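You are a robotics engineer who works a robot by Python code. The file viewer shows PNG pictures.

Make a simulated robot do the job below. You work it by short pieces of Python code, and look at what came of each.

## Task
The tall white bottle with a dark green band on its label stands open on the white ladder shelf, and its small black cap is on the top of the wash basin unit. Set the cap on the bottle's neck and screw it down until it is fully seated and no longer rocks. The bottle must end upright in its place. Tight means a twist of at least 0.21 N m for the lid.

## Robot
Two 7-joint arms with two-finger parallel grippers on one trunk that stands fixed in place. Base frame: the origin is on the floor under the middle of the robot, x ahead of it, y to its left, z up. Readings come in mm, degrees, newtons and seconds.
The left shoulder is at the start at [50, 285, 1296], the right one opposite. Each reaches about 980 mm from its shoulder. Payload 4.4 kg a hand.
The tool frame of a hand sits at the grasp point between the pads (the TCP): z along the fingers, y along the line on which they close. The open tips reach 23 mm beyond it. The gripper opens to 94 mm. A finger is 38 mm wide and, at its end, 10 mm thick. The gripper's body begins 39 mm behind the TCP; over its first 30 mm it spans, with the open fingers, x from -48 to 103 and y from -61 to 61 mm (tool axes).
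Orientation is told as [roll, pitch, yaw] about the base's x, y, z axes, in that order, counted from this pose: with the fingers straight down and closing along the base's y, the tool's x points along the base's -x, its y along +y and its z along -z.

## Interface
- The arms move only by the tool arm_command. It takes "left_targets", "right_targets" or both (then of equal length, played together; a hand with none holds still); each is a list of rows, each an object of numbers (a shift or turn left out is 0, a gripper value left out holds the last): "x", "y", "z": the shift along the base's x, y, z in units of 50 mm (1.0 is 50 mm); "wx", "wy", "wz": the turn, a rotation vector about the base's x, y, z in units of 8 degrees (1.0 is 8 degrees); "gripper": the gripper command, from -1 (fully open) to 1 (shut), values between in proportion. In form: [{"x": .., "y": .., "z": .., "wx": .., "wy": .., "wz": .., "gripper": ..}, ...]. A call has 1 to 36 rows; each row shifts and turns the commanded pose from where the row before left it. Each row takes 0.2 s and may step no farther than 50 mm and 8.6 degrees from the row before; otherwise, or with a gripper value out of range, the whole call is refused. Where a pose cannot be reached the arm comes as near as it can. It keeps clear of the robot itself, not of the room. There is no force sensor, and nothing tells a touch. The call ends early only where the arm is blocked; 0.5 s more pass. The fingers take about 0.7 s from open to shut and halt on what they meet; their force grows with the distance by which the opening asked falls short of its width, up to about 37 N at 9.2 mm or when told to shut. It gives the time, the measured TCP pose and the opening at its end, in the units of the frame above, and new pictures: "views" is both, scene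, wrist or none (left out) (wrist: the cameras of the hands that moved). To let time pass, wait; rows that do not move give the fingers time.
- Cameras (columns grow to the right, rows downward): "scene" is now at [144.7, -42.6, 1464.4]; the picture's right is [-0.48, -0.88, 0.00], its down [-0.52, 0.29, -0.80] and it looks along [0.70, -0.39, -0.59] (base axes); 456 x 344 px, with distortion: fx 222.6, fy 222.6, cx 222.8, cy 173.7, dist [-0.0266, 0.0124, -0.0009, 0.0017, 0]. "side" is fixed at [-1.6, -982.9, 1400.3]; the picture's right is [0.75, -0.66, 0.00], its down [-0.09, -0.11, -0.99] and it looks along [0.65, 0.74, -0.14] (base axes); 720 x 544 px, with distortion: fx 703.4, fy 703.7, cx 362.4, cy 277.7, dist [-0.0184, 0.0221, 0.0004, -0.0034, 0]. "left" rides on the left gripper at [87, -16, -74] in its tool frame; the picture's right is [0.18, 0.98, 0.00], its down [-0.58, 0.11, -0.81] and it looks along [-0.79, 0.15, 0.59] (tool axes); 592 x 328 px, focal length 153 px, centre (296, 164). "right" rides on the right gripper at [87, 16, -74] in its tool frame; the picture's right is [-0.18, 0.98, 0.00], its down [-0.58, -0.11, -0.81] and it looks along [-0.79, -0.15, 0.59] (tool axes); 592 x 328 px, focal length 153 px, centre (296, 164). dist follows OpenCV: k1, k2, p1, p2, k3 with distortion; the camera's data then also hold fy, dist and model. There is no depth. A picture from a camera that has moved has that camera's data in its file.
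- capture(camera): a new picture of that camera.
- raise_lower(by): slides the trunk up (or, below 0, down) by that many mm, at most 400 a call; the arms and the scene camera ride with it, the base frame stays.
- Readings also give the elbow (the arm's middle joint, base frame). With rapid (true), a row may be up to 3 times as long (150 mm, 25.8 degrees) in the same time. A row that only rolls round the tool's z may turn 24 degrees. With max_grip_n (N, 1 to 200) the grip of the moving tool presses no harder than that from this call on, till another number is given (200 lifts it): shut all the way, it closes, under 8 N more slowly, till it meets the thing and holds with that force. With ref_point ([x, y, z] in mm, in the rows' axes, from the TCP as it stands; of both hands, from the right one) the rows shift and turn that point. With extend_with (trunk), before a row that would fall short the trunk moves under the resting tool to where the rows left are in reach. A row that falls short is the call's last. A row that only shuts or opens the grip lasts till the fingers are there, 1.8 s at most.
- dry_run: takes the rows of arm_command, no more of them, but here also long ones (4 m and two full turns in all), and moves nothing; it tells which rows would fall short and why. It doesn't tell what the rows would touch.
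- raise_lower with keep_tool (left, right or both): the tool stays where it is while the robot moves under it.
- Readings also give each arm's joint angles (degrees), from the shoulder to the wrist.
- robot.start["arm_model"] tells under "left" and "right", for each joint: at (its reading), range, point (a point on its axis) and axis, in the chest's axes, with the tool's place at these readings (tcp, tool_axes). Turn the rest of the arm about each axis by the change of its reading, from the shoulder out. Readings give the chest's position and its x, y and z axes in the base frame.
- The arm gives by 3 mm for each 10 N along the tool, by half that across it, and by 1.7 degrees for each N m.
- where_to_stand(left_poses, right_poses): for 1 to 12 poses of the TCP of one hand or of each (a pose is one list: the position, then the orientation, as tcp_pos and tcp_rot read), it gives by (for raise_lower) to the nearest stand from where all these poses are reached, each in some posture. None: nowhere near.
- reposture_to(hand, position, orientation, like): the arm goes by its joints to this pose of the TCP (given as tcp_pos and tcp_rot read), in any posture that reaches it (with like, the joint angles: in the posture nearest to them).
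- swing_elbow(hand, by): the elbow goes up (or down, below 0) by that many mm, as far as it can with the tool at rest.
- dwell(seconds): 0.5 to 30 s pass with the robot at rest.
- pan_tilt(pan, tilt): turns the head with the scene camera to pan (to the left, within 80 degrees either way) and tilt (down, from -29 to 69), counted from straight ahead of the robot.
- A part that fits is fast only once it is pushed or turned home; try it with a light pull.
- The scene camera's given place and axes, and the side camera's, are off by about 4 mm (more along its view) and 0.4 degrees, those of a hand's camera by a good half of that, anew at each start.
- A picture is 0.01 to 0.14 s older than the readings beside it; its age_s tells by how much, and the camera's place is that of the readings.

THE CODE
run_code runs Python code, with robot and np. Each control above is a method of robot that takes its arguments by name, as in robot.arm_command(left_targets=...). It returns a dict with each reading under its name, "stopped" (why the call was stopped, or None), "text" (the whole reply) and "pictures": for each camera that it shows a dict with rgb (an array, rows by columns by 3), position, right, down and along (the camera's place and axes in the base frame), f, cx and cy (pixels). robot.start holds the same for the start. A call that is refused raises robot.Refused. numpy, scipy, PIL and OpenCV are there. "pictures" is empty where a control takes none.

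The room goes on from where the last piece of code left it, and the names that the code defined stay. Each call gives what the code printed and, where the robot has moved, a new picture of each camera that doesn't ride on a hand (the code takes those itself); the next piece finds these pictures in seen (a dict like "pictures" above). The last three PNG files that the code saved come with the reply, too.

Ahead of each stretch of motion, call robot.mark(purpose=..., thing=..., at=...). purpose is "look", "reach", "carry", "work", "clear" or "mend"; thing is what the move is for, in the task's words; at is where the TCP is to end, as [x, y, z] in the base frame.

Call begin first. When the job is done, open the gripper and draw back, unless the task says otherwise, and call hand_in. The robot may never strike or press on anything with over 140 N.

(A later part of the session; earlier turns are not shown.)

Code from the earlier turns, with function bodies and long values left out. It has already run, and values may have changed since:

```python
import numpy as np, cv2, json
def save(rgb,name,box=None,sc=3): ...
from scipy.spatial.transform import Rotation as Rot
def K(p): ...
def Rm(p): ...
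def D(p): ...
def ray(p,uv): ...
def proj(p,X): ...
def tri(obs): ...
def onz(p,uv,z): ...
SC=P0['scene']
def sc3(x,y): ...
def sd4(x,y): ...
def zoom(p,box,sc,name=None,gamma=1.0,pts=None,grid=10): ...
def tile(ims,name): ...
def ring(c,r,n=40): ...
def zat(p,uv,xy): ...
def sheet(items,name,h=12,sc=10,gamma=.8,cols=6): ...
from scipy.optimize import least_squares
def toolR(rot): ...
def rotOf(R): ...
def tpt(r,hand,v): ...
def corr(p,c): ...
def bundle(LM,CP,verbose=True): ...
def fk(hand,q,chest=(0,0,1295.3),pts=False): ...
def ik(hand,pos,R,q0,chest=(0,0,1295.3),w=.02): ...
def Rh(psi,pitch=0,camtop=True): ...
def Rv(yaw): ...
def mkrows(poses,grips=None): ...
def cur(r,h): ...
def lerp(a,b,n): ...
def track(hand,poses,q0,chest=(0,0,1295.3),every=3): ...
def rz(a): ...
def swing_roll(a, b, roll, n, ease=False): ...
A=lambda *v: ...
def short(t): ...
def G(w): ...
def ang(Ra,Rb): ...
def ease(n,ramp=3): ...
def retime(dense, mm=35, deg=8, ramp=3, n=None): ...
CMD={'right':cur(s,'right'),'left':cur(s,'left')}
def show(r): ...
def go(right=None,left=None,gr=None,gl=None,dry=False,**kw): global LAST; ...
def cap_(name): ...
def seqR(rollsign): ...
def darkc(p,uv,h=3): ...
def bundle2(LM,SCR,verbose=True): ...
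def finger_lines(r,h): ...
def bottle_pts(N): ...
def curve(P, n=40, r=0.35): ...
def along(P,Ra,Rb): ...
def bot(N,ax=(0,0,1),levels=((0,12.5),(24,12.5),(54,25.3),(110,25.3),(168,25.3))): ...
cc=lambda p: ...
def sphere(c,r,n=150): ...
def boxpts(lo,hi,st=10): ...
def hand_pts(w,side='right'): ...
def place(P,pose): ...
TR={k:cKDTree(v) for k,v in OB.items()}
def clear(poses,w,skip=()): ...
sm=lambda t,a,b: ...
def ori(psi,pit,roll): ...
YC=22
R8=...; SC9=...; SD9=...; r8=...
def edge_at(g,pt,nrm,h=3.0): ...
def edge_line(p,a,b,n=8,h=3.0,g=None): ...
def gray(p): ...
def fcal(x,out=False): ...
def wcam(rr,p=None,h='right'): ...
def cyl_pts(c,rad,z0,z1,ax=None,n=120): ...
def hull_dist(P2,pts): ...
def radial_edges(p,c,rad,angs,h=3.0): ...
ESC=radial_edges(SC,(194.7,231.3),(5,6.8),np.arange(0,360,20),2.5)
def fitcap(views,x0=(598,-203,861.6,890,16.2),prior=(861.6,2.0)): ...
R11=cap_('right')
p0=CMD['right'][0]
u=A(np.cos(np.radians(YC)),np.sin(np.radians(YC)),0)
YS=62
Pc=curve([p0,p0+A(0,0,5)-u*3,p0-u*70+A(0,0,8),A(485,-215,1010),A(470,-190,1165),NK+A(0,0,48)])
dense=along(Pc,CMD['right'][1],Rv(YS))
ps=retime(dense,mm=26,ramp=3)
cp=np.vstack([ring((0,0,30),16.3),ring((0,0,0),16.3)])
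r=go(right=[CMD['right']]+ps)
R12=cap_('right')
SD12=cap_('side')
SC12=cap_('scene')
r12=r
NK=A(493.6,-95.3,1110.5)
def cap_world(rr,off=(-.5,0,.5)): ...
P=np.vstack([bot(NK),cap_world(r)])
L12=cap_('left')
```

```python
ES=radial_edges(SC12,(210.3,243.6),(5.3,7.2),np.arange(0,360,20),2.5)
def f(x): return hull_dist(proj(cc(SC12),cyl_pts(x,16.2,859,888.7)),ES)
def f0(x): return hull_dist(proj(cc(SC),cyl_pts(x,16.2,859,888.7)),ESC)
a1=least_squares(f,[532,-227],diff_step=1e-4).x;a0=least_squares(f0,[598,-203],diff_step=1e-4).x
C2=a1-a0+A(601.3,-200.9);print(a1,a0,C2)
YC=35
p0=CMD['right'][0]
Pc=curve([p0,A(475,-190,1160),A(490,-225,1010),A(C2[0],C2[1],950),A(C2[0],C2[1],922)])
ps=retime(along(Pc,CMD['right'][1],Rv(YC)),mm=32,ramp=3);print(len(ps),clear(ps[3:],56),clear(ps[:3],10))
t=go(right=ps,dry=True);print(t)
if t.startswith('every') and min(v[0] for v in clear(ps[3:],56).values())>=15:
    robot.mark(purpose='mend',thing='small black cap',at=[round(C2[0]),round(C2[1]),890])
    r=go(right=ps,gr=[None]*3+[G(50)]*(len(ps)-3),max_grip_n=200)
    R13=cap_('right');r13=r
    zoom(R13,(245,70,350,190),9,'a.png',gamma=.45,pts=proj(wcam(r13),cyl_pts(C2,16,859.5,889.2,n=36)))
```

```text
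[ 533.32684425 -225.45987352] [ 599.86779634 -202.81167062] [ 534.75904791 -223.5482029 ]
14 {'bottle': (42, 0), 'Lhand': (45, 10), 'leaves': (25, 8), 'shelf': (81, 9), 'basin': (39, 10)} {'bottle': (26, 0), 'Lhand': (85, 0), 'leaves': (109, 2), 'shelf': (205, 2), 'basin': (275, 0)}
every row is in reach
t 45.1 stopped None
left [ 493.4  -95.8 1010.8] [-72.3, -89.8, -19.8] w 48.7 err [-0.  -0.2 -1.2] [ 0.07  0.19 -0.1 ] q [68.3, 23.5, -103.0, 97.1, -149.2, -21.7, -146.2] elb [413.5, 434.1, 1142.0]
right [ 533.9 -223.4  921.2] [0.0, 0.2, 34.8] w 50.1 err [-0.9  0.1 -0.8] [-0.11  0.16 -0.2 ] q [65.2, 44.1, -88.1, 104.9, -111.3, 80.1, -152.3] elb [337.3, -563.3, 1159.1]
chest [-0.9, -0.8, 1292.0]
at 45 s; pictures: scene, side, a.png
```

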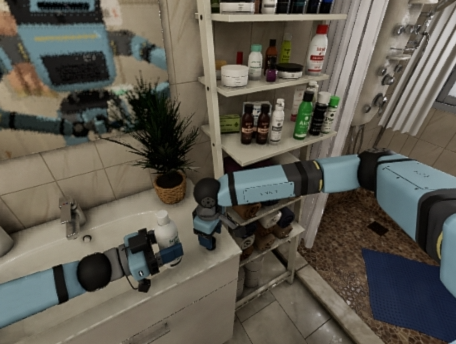

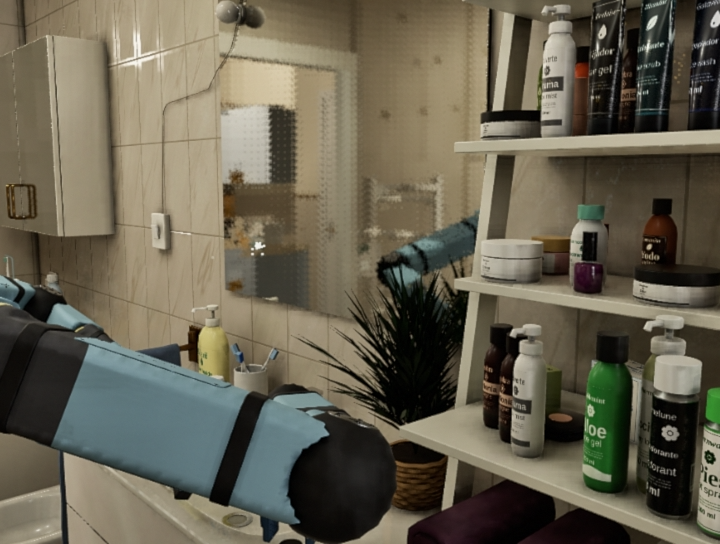

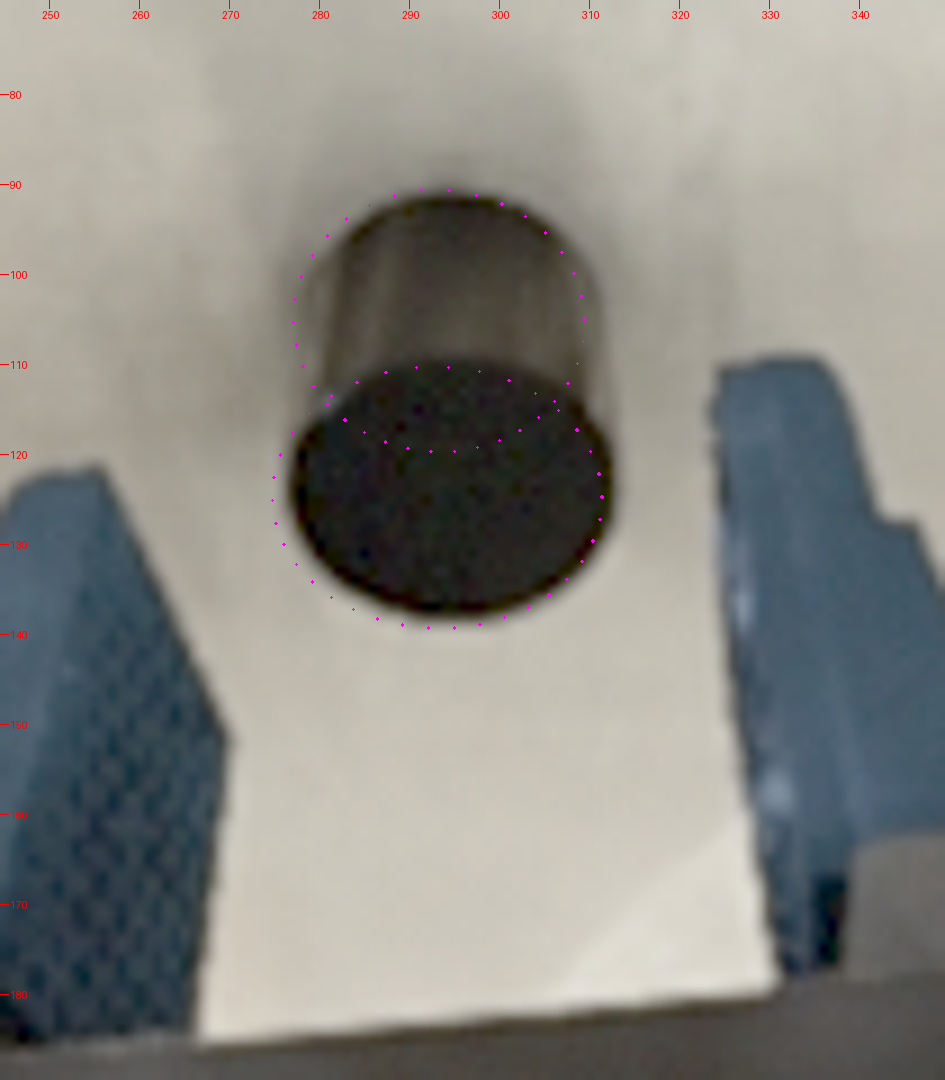

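```python
tg=(CMD['right'][0]+A(-.3,.7,-31.5),CMD['right'][1])
ps=retime([CMD['right'],tg],mm=14,ramp=2)
r=go(right=ps)
R14=cap_('right');r14=r
r=go(right=[CMD['right']]*2,gr=[G(26)]*2)
R15=cap_('right');r15=r
tile([zoom(R14,(250,100,340,185),9,gamma=.45,pts=proj(wcam(r14),cap_world(r14,(0,0,.3)))),zoom(R15,(250,100,340,185),9,gamma=.45,pts=proj(wcam(r15),cap_world(r15,(0,0,.3))))],'a.png')
```

```text
t 46.1 stopped None
left [ 493.4  -95.9 1010.8] [-73.5, -89.8, -18.6] w 48.7 err [-0.  -0.3 -1.2] [ 0.06  0.19 -0.1 ] q [68.3, 23.5, -103.0, 97.1, -149.2, -21.7, -146.2] elb [413.5, 434.1, 1142.0]
right [ 534.1 -224.3  888.9] [0.0, 0.2, 34.8] w 50.1 err [-0.4 -1.5 -1.6] [-0.11  0.16 -0.2 ] q [63.0, 43.1, -89.3, 102.5, -113.4, 77.5, -152.9] elb [334.0, -559.0, 1147.1]
chest [-0.9, -0.8, 1292.0]
t 47.3 stopped None
left [ 493.4  -95.8 1010.8] [-73.6, -89.8, -18.4] w 48.7 err [-0.  -0.2 -1.2] [0.06 0.19 0.  ] q [68.3, 23.5, -103.0, 97.1, -149.2, -21.7, -146.2] elb [413.5, 434.1, 1142.0]
right [ 533.8 -224.   889.1] [0.0, 0.2, 34.8] w 33.4 err [-0.7 -1.2 -1.4] [-0.11  0.16 -0.2 ] q [63.0, 43.1, -89.3, 102.5, -113.4, 77.5, -152.9] elb [334.0, -559.0, 1147.1]
chest [-0.9, -0.7, 1292.0]
at 47 s; pictures: scene, side, a.png
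```

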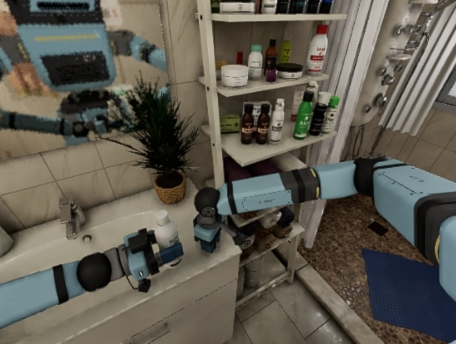

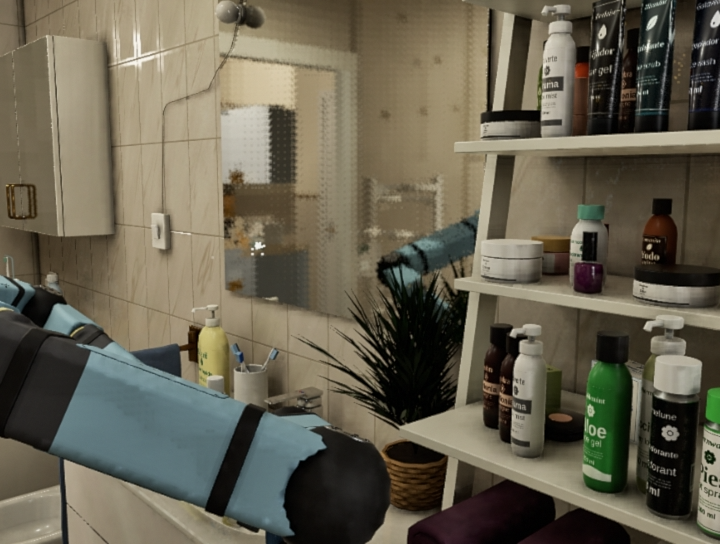

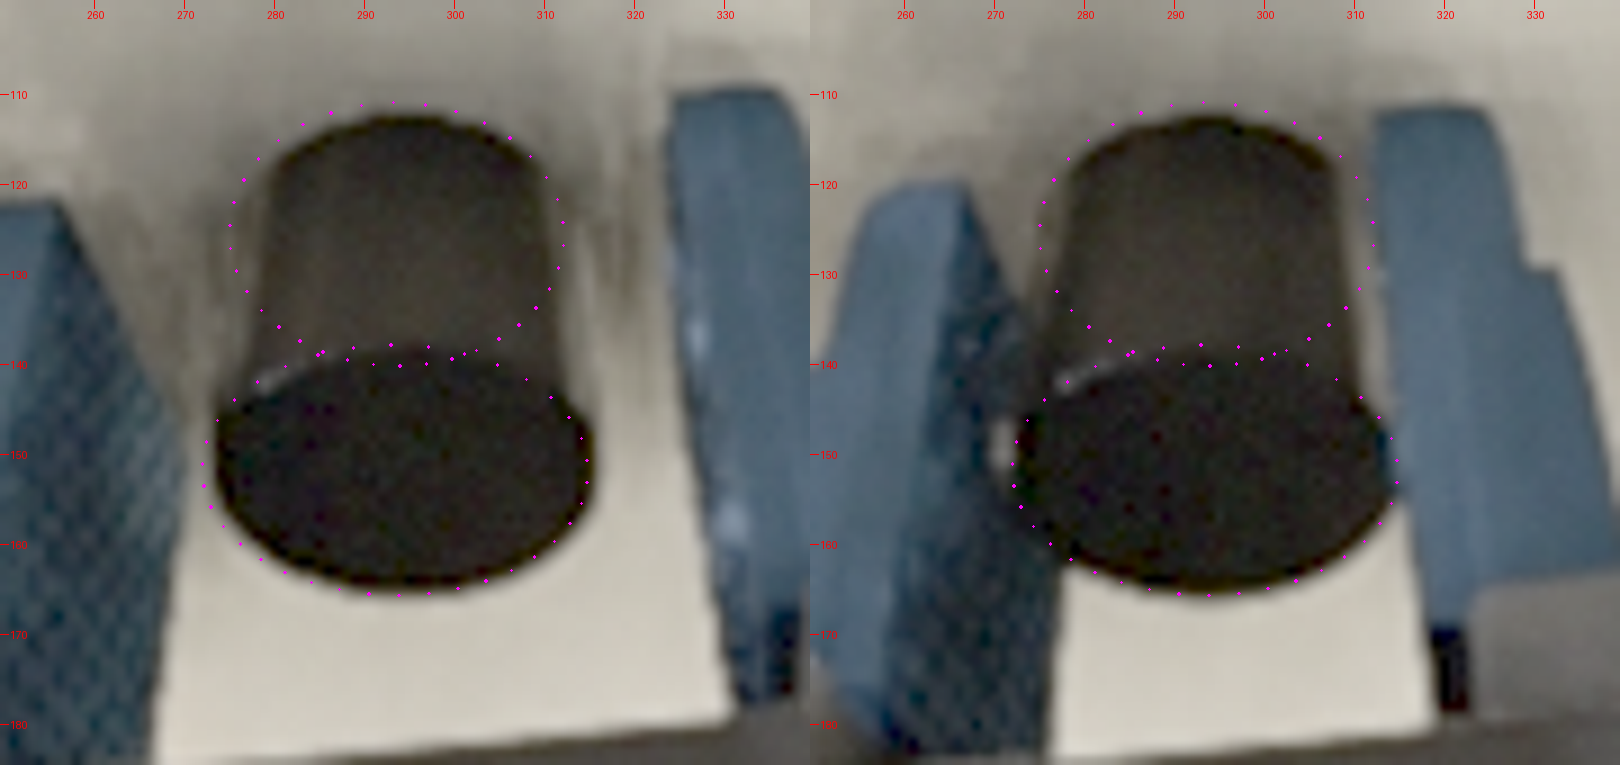

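```python
r=go(right=[CMD['right']],gr=[1.0])
R16=cap_('right');r16=r
robot.mark(purpose='carry',thing='small black cap',at=[494,-95,1120])
tg=(CMD['right'][0]+A(0,0,18),CMD['right'][1])
r=go(right=retime([CMD['right'],tg],mm=9,ramp=2),gr=[1.0]*len(retime([CMD['right'],tg],mm=9,ramp=2)))
R17=cap_('right');r17=r
tile([zoom(R16,(250,90,340,185),9,gamma=.45,pts=proj(wcam(r16),cap_world(r16,(0,0,.3)))),zoom(R17,(250,90,340,185),9,gamma=.45,pts=proj(wcam(r17),cap_world(r17,(0,0,.3))))],'a.png')
```

```text
t 47.9 stopped None
left [ 493.4  -95.8 1010.8] [-73.7, -89.7, -18.3] w 48.7 err [-0.  -0.2 -1.2] [ 0.09  0.28 -0.  ] q [68.3, 23.5, -103.0, 97.1, -149.2, -21.7, -146.2] elb [413.5, 434.1, 1142.0]
right [ 534.  -224.1  888.8] [0.0, 0.2, 34.8] w 33.0 err [-0.5 -1.3 -1.7] [-0.11  0.16 -0.2 ] q [63.0, 43.1, -89.3, 102.5, -113.4, 77.5, -152.9] elb [334.0, -559.0, 1147.1]
chest [-0.9, -0.8, 1292.0]
t 49.0 stopped None
left [ 493.5  -95.8 1010.8] [-75.2, -89.8, -16.9] w 48.7 err [ 0.1 -0.2 -1.2] [ 0.06  0.19 -0.1 ] q [68.3, 23.5, -103.0, 97.1, -149.2, -21.7, -146.2] elb [413.5, 434.1, 1142.0]
right [ 533.1 -223.1  908.8] [0.0, 0.2, 34.8] w 33.0 err [-1.4 -0.3  0.3] [-0.11  0.16 -0.2 ] q [64.3, 43.7, -88.5, 103.9, -112.1, 79.0, -152.6] elb [337.1, -559.4, 1156.6]
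chest [-0.8, -0.7, 1292.0]
at 49 s; pictures: scene, side, a.png
```

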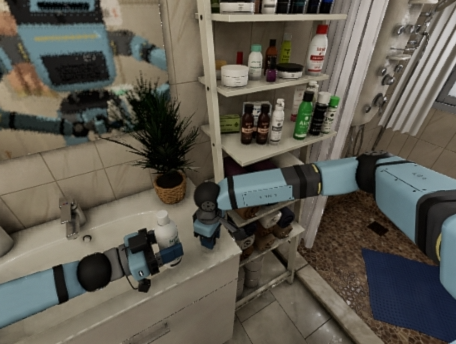

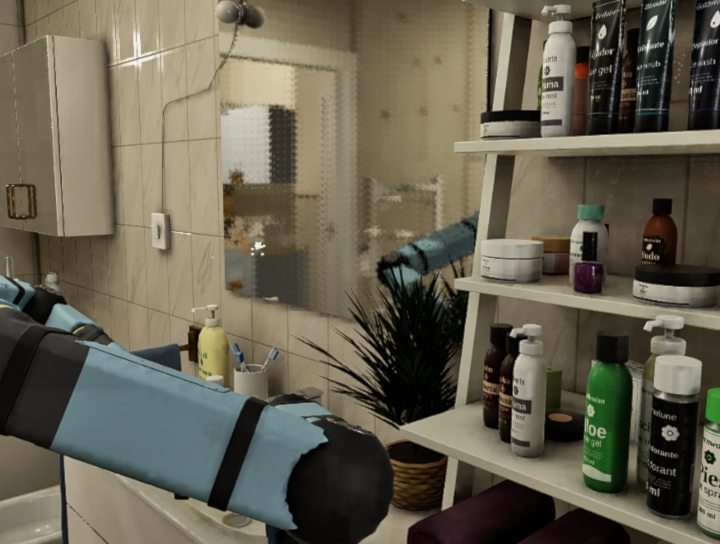

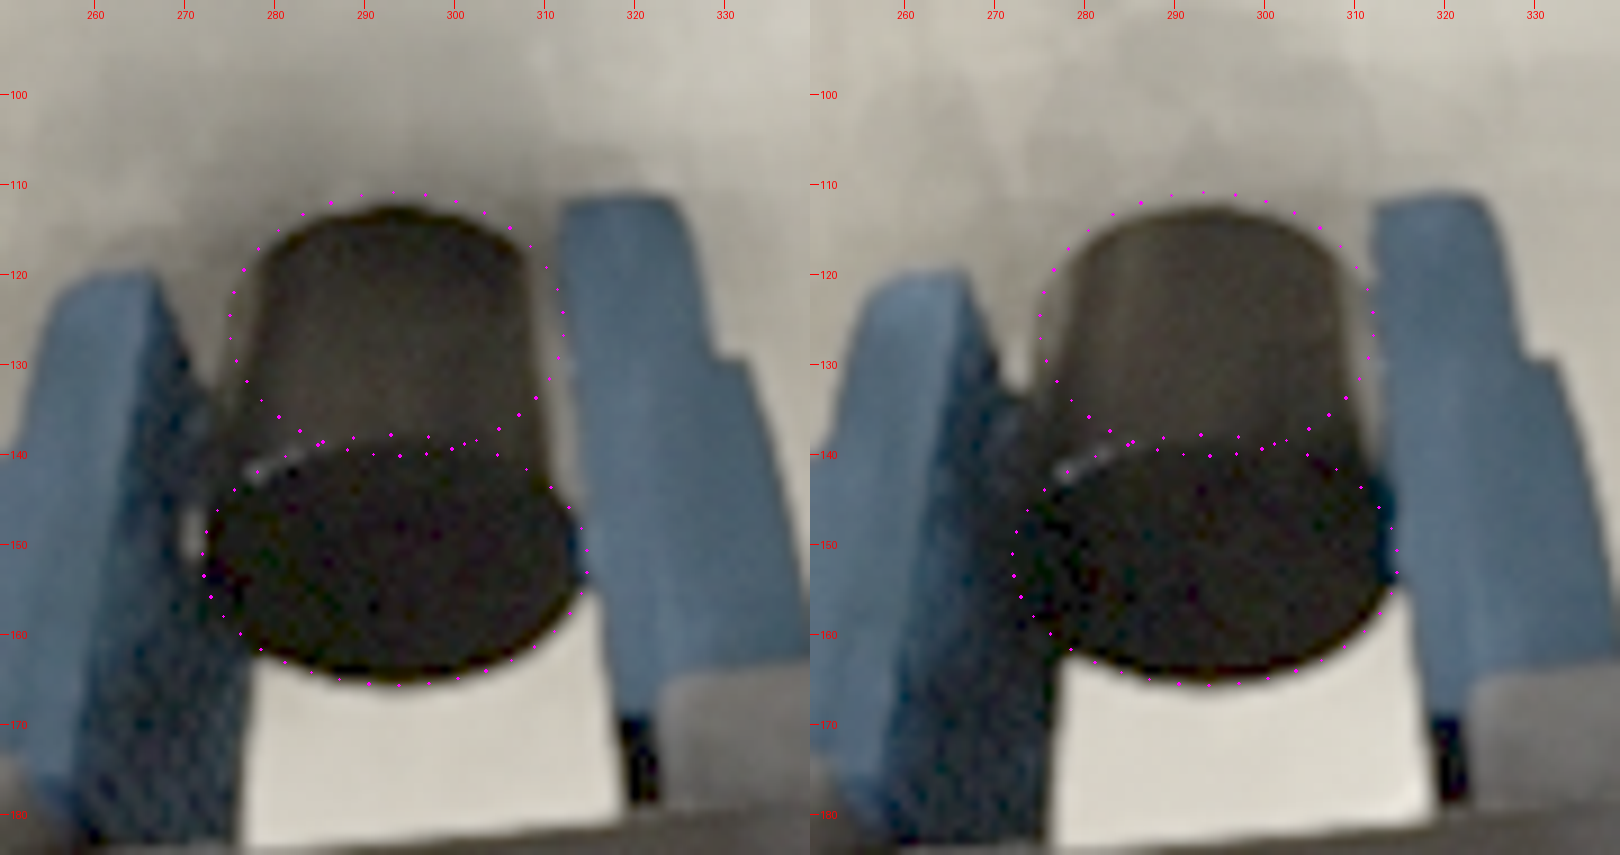

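```python
# neck top centre from the release picture, neck outline in the side picture, shoulder and neck in the last hover picture
E8=radial_edges(R8,(291.5,147),(14.5,14.3),np.arange(100,350,15),2.5)
ESDn=np.vstack([edge_line(SD9,(206.8,381),(207,392),6,2),edge_line(SD9,(223.5,380),(223.8,391),6,2),radial_edges(SD9,(215,377.2),(8.5,2.5),np.arange(-130,-49,20),2)])
ESDb=np.vstack([edge_line(SD12,(233.2,416),(234.5,485),8,2.5),edge_line(SD12,(200.5,468),(201,487),5,2.5)])
def fn(x):
    n=A(*x[:3]);return np.r_[hull_dist(proj(wcam(r8),ring(n+x[4:7],x[3],90)),E8)/.3,hull_dist(proj(cc(SD9),cyl_pts(n+x[7:10],x[3],n[2]+x[9]-24,n[2]+x[9])),ESDn)/.3,x[4:7]/.6,x[7:10]/1.0]
o=least_squares(fn,np.r_[493.6,-95.3,1110.5,12.4,np.zeros(6)],jac=lambda x:np.array([(fn(x+d)-fn(x-d))/.1 for d in np.eye(len(x))*.05]).T);print(o.x.round(1),np.sqrt(np.mean(o.fun**2)))
NK=o.x[:3].copy()
tile([zoom(SD12,(180,370,250,505),7,gamma=.8,pts=np.vstack([proj(cc(SD12),bot(NK))])),zoom(R12,(255,25,335,130),9,gamma=.8,pts=proj(wcam(r12),bot(NK)))],'b.png')
p0=CMD['right'][0];YS=64
Pc=curve([p0,A(520,-222,950),A(490,-205,1050),A(490,-175,1165),A(NK[0],NK[1],1152)])
ps=retime(along(Pc,CMD['right'][1],Rv(YS)),mm=28,ramp=3);print(len(ps),clear(ps,33));print([round(TR['bottle'].query(place(cp,p))[0].min()) for p in ps])
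t=go(right=ps,dry=True);print(t)
```

```text
[ 494.5  -92.1 1107.8   11.9   -0.4    0.    -0.9    1.    -0.     2.6] 1.9754891344515628
15 {'bottle': (21, 14), 'Lhand': (44, 2), 'leaves': (31, 4), 'shelf': (83, 0), 'basin': (31, 0)}
[94, 91, 87, 82, 77, 72, 66, 60, 57, 56, 39, 20, 15, 13, 12]
every row is in reach
at 49 s; pictures: scene, side, b.png
```

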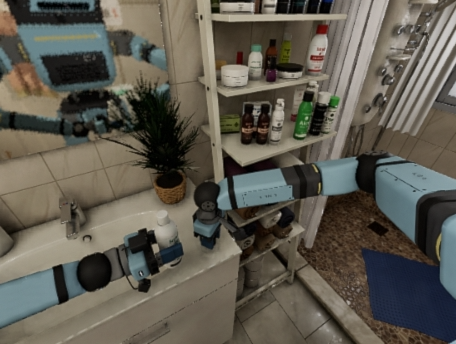

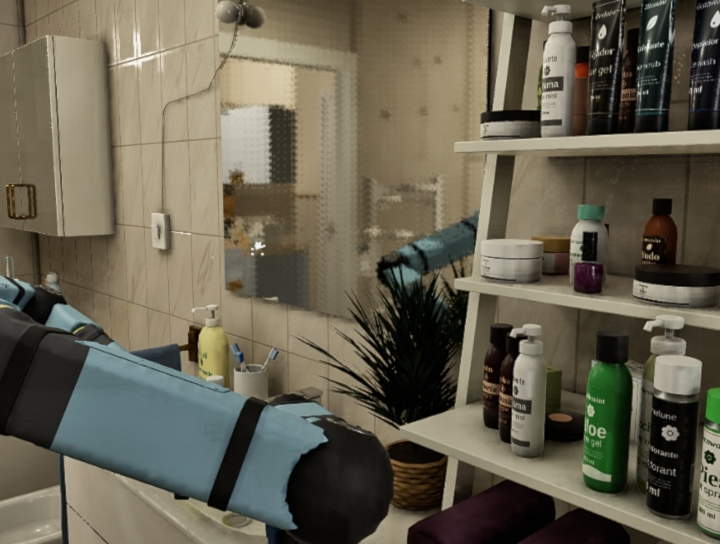

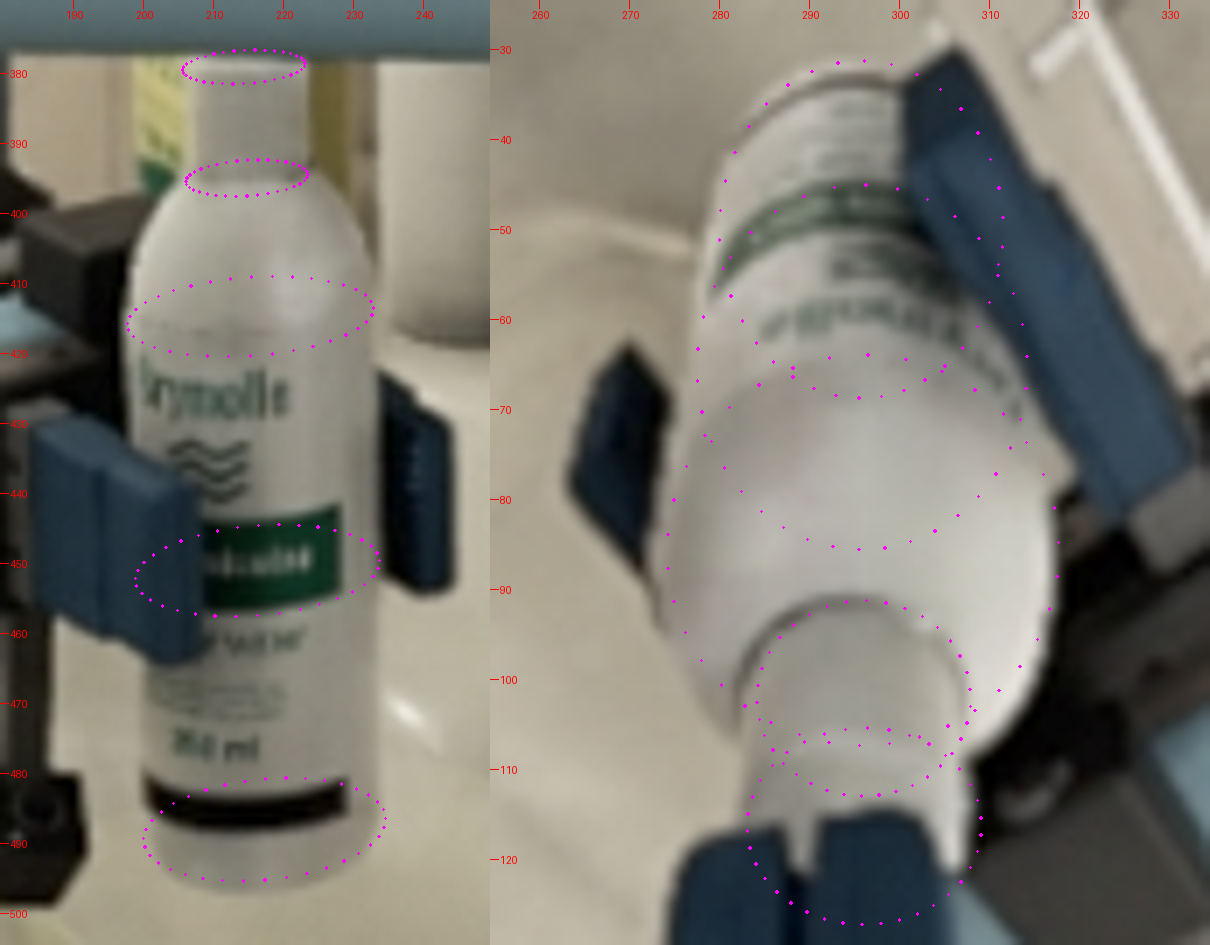

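```python
NK=A(493.7,-94.8,1110.5)
Pc=curve([p0,A(520,-222,950),A(490,-205,1050),A(490,-175,1167),A(NK[0],NK[1]+.8,1153)])
ps=retime(along(Pc,CMD['right'][1],Rv(YS)),mm=28,ramp=3)
r=go(right=ps,gr=[1.0]*len(ps))
if 'out of reach' in r['text']: print(r['text'])
R18=cap_('right');SD18=cap_('side');SC18=cap_('scene');r18=r
P=np.vstack([bot(NK),cap_world(r,(0,0,.3))])
tile([zoom(R18,(250,50,340,185),7,gamma=.6,pts=proj(wcam(r),P)),zoom(SD18,(180,320,250,420),7,gamma=.8,pts=proj(cc(SD18),P)),zoom(SC18,(135,180,190,250),10,gamma=.7,pts=proj(cc(SC18),P))],'a.png')
tile([zoom(R18,(260,70,330,175),9,gamma=.8),zoom(SC18,(140,190,185,245),17,gamma=.7)],'b.png')
```

```text
t 52.5 stopped None
left [ 493.4  -95.8 1010.8] [-71.8, -89.7, -20.2] w 48.7 err [-0.  -0.2 -1.2] [0.1  0.28 0.  ] q [68.0, 23.5, -103.1, 96.8, -149.3, -21.9, -146.3] elb [413.4, 434.1, 1146.4]
right [ 494.3  -93.5 1152.2] [0.1, 0.2, 63.8] w 33.0 err [ 0.6  0.5 -0.8] [-0.14  0.18 -0.2 ] q [83.3, 30.7, -79.7, 113.3, -92.5, 98.6, -162.0] elb [420.1, -483.1, 1255.0]
chest [0.1, -0.8, 1295.3]
at 52 s; pictures: scene, side, a.png, b.png
```

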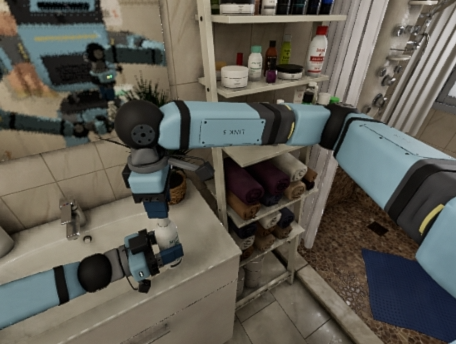

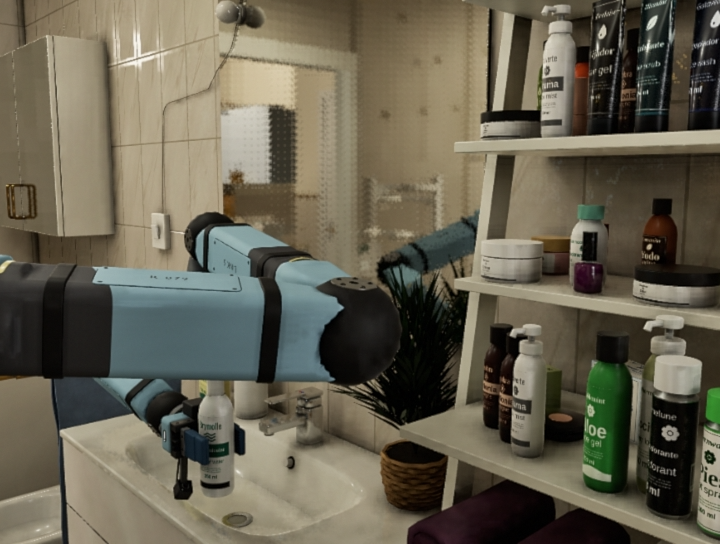

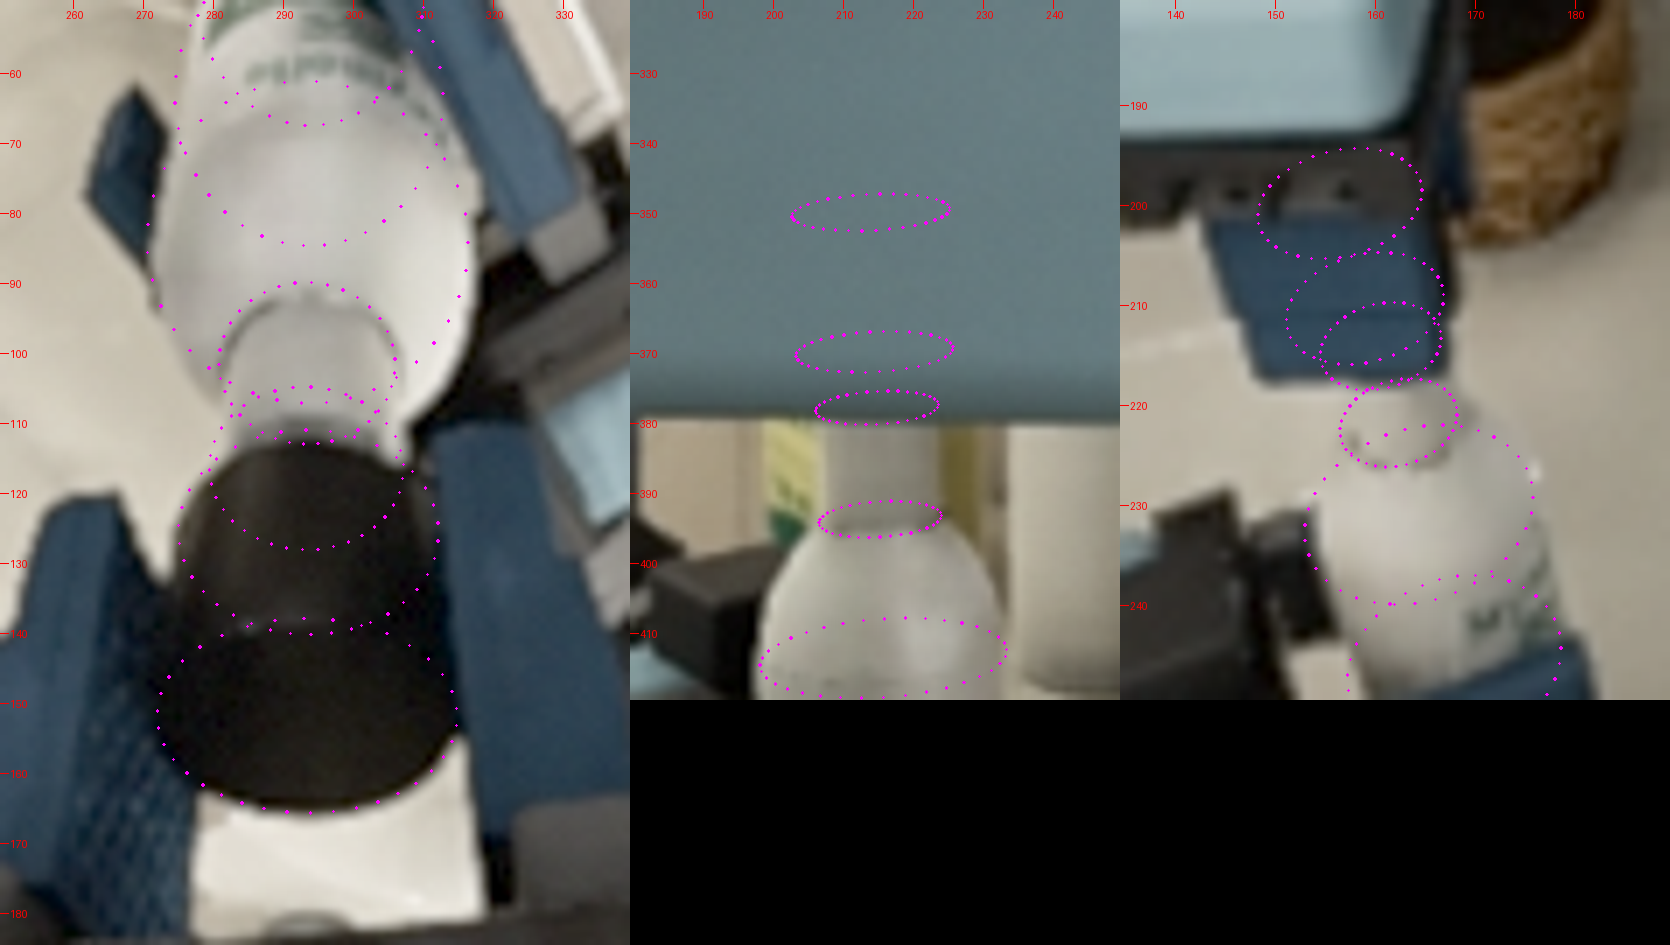

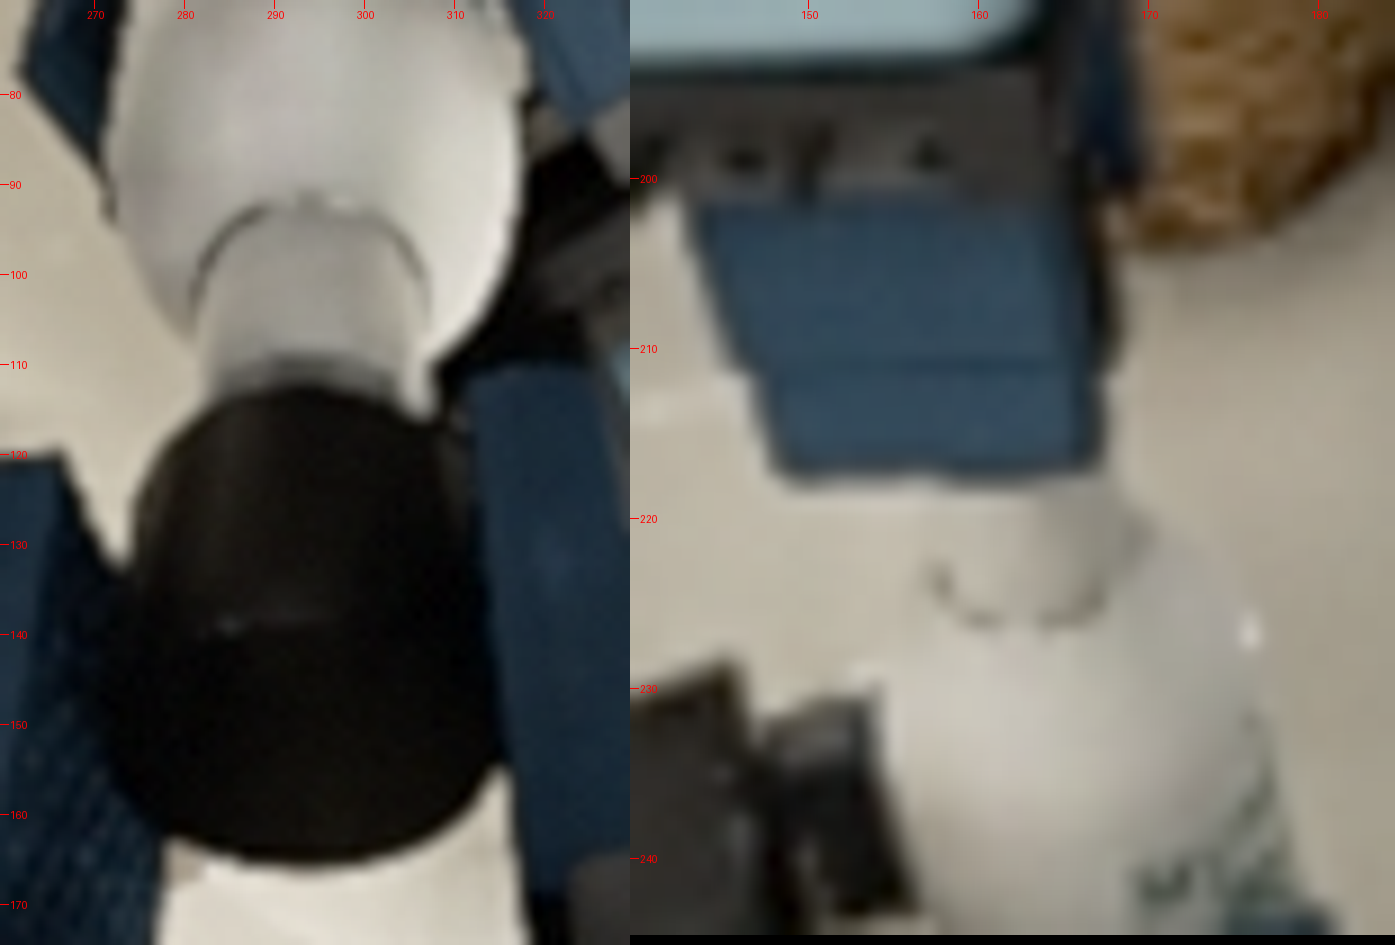

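```python
w=r['right_grip_width']/2
def finger_solid(rr,sy):
    w=rr['right_grip_width']/2+.45
    return place(np.array([(x,sy*y,z) for x in(-18.3,18.3) for y,z in((w,21.4),(w+9.5,21.4),(w,2),(w+10,2))]),cur(rr,'right'))
F=finger_solid(r,1)
c_=cc(SC18)
print(proj(c_,F).round(1))
EF=np.vstack([edge_line(SC18,(147.3,212.5),(148,216),3,2),edge_line(SC18,(167.4,212.5),(167.4,216),3,2)])
print(EF.round(2),hull_dist(proj(c_,F),EF).round(2))
g=gray(SC18)
for v in (228,231,234): print(v,np.round(g[v,148:183]*255).astype(int))
P=np.vstack([F,bot(NK)])
zoom(SC18,(140,195,190,270),14,'a.png',gamma=1.0,pts=proj(c_,P))
zoom(SC18,(140,195,190,270),14,'b.png',gamma=1.6)
```

```text
[[147.6 213.6]
 [146.6 217.2]
 [145.6 206.7]
 [144.5 210.4]
 [166.1 213. ]
 [165.4 216.5]
 [164.6 206. ]
 [163.8 209.7]]
[[146.61 212.64]
 [146.93 214.39]
 [147.54 216.09]
 [167.49 212.5 ]
 [167.81 214.25]
 [167.63 216.  ]] [-1.38 -1.16 -1.08  1.47  1.92  2.09]
228 [155 151 152 152 153 158 164 166 165 166 171 173 175 169 165 162 160 159 149 145 143 136 133 133 133 132 131 131 135 127 125 124 123 124 125]
231 [156 125  85  64  59  57 102 171 175 175 176 178 177 176 173 172 169 163 158 155 150 142 138 134 129 126 123 119 115 127 125 123 125 124 123]
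234 [ 22  41  38  33  28  22  70 159 164 165 165 169 170 172 170 169 167 163 160 155 150 145 139 133 125 118 112 108 106  99 124 126 127 125 124]
at 52 s; pictures: a.png, b.png
```

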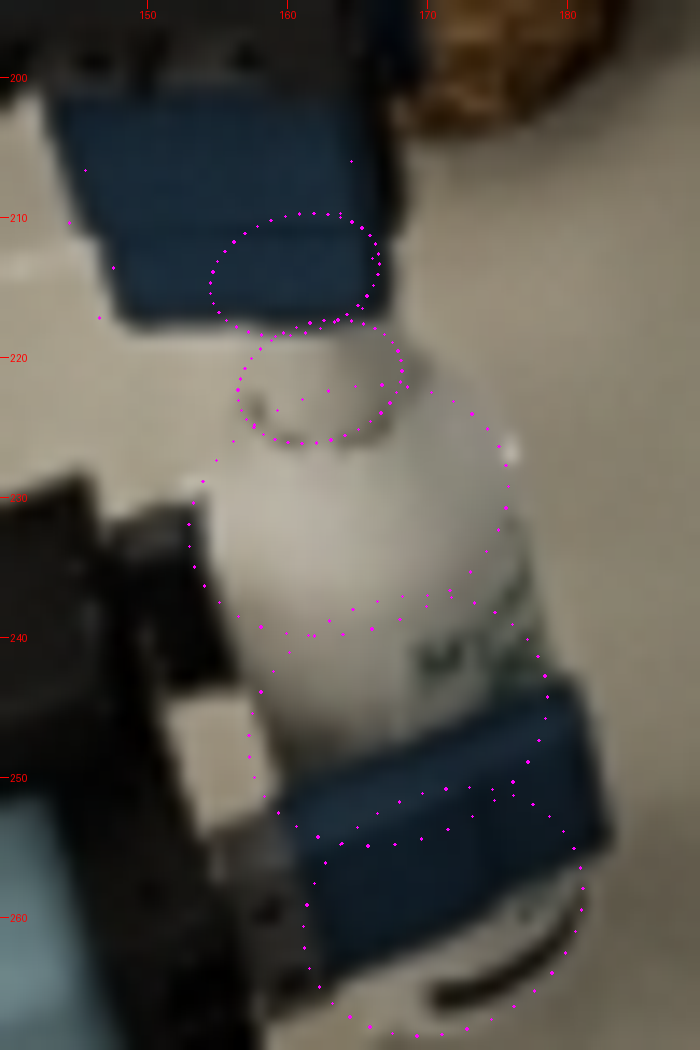

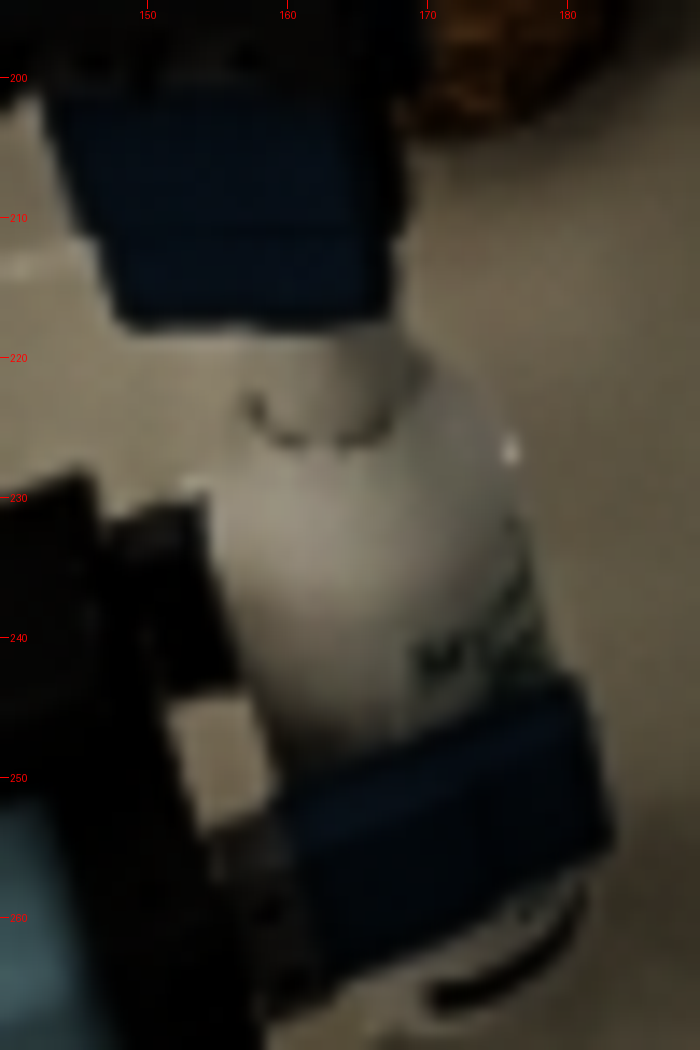

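```python
TXY=A(493.5,-94.1)
tg=(CMD['right'][0]+A(-.5,-.3,-10.5),Rot.from_rotvec(np.radians([.1,-.1,0])).as_matrix()@CMD['right'][1])
r=go(right=retime([CMD['right'],tg],mm=6,ramp=1))
R19=cap_('right');r19=r
e=TXY-np.array(r['right_tcp_pos'][:2]);print('xy error',e)
P=np.vstack([bot(NK),cap_world(r,(0,0,.3))])
tile([zoom(R19,(260,70,330,175),9,gamma=.8),zoom(R19,(260,70,330,175),9,gamma=.6,pts=proj(wcam(r),P))],'a.png')
```

```text
t 53.2 stopped None
left [ 493.4  -95.8 1010.8] [-75.6, -89.8, -16.5] w 48.7 err [-0.  -0.2 -1.2] [ 0.06  0.19 -0.1 ] q [68.0, 23.5, -103.1, 96.8, -149.3, -21.9, -146.3] elb [413.4, 434.1, 1146.4]
right [ 493.8  -93.9 1142.9] [0.1, 0.2, 63.8] w 33.0 err [0.6 0.4 0.4] [-0.24  0.28 -0.2 ] q [82.5, 30.9, -80.3, 113.5, -93.5, 97.9, -162.0] elb [417.8, -484.1, 1249.0]
chest [0.2, -0.5, 1295.3]
xy error [-0.3 -0.2]
at 53 s; pictures: scene, side, a.png
```

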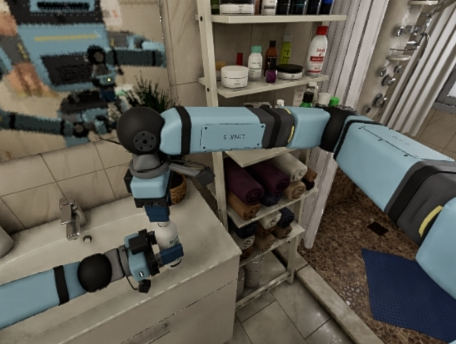

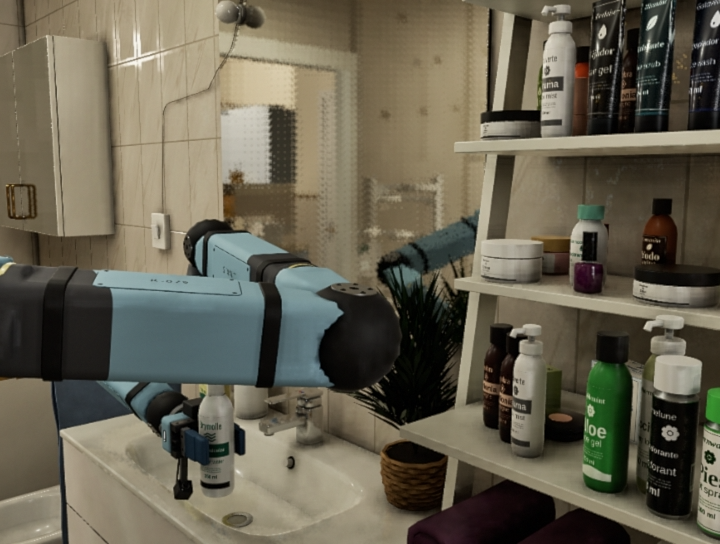

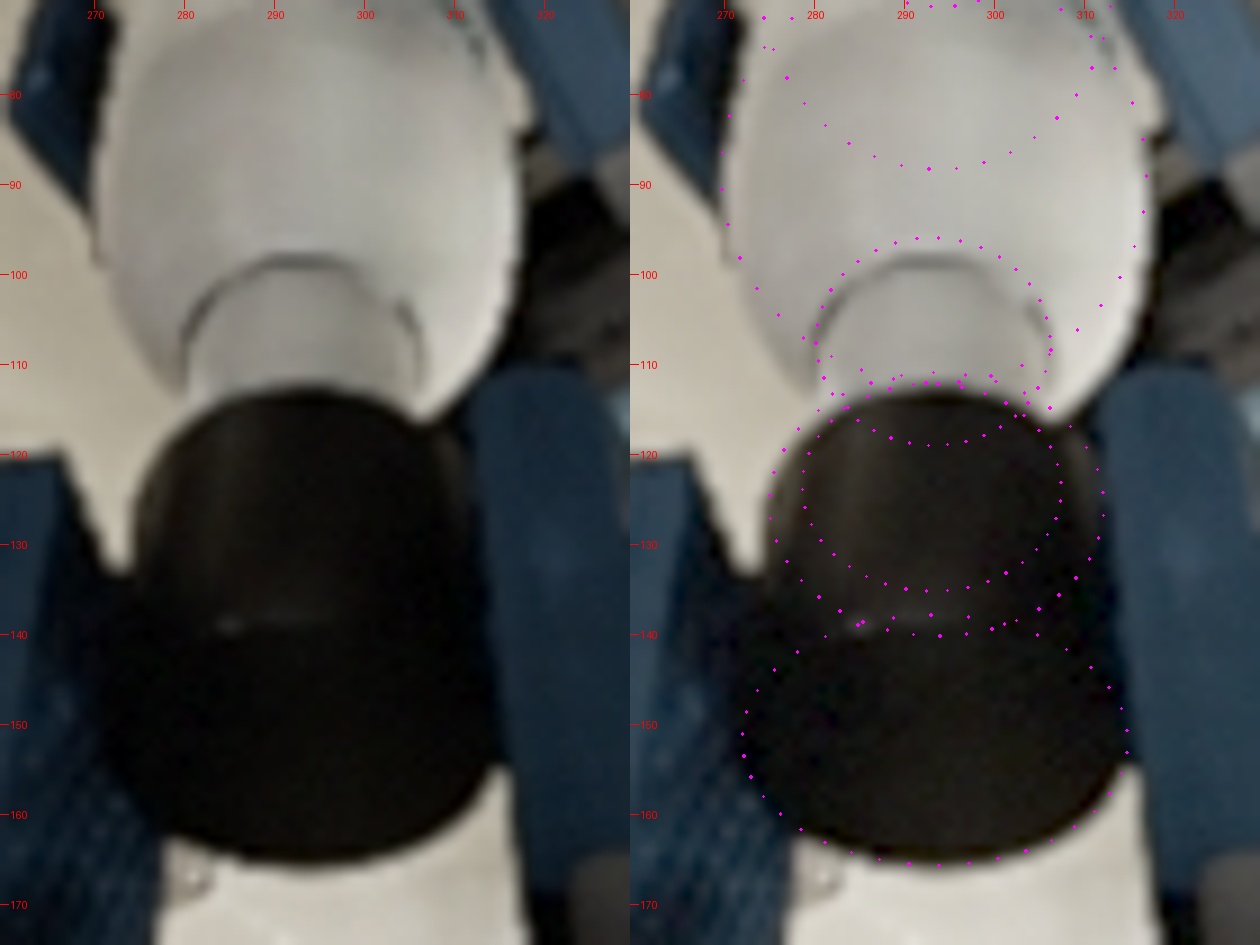

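```python
LOG=[]
def brief(r):
    p,R=cur(r,'right');pl,Rl=cur(r,'left')
    d=dict(t=r['time'],R=p,eR=(p-CMD['right'][0]).round(1),wR=np.degrees(Rot.from_matrix(R@CMD['right'][1].T).as_rotvec()).round(2),w=r['right_grip_width'],eL=(pl-CMD['left'][0]).round(1),wL=np.degrees(Rot.from_matrix(Rl@CMD['left'][1].T).as_rotvec()).round(2),wl=r['left_grip_width'],j7=r['right_joint angles'][6])
    LOG.append(d);print(' '.join(f'{k}={v}' for k,v in d.items()));return d
show=lambda r: brief(r)
robot.mark(purpose='carry',thing='small black cap',at=[494,-94,1120])
for dz in (10,7):
    tg=(CMD['right'][0]+A(-.1,-.1,-dz),CMD['right'][1])
    r=go(right=lerp(CMD['right'],tg,2))
    d=LOG[-1]
    if d['eR'][2]>1.3 or d['eL'][2]<-1.8: break
R20=cap_('right');r20=r;SD20=cap_('side')
P=np.vstack([bot(NK),cap_world(r,(0,0,.3))])
tile([zoom(R20,(260,70,330,175),9,gamma=.8),zoom(R20,(260,70,330,175),9,gamma=.6,pts=proj(wcam(r),P))],'a.png')
```

```text
t=53.8 R=[ 493.   -95.1 1131.4] eR=[-0.1 -0.7 -1.1] wR=[-0.01  0.28 -0.1 ] w=33.0 eL=[-0.1 -0.4 -1.3] wL=[0.05 0.09 0.1 ] wl=48.7 j7=-162.1
t=54.5 R=[ 491.9  -95.  1126.3] eR=[-1.1 -0.5  0.8] wR=[-0.01  0.28 -0.3 ] w=33.0 eL=[-0.2 -0.4 -1.1] wL=[ 0.07  0.08 -0.1 ] wl=48.7 j7=-162.1
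at 55 s; pictures: scene, side, a.png
```

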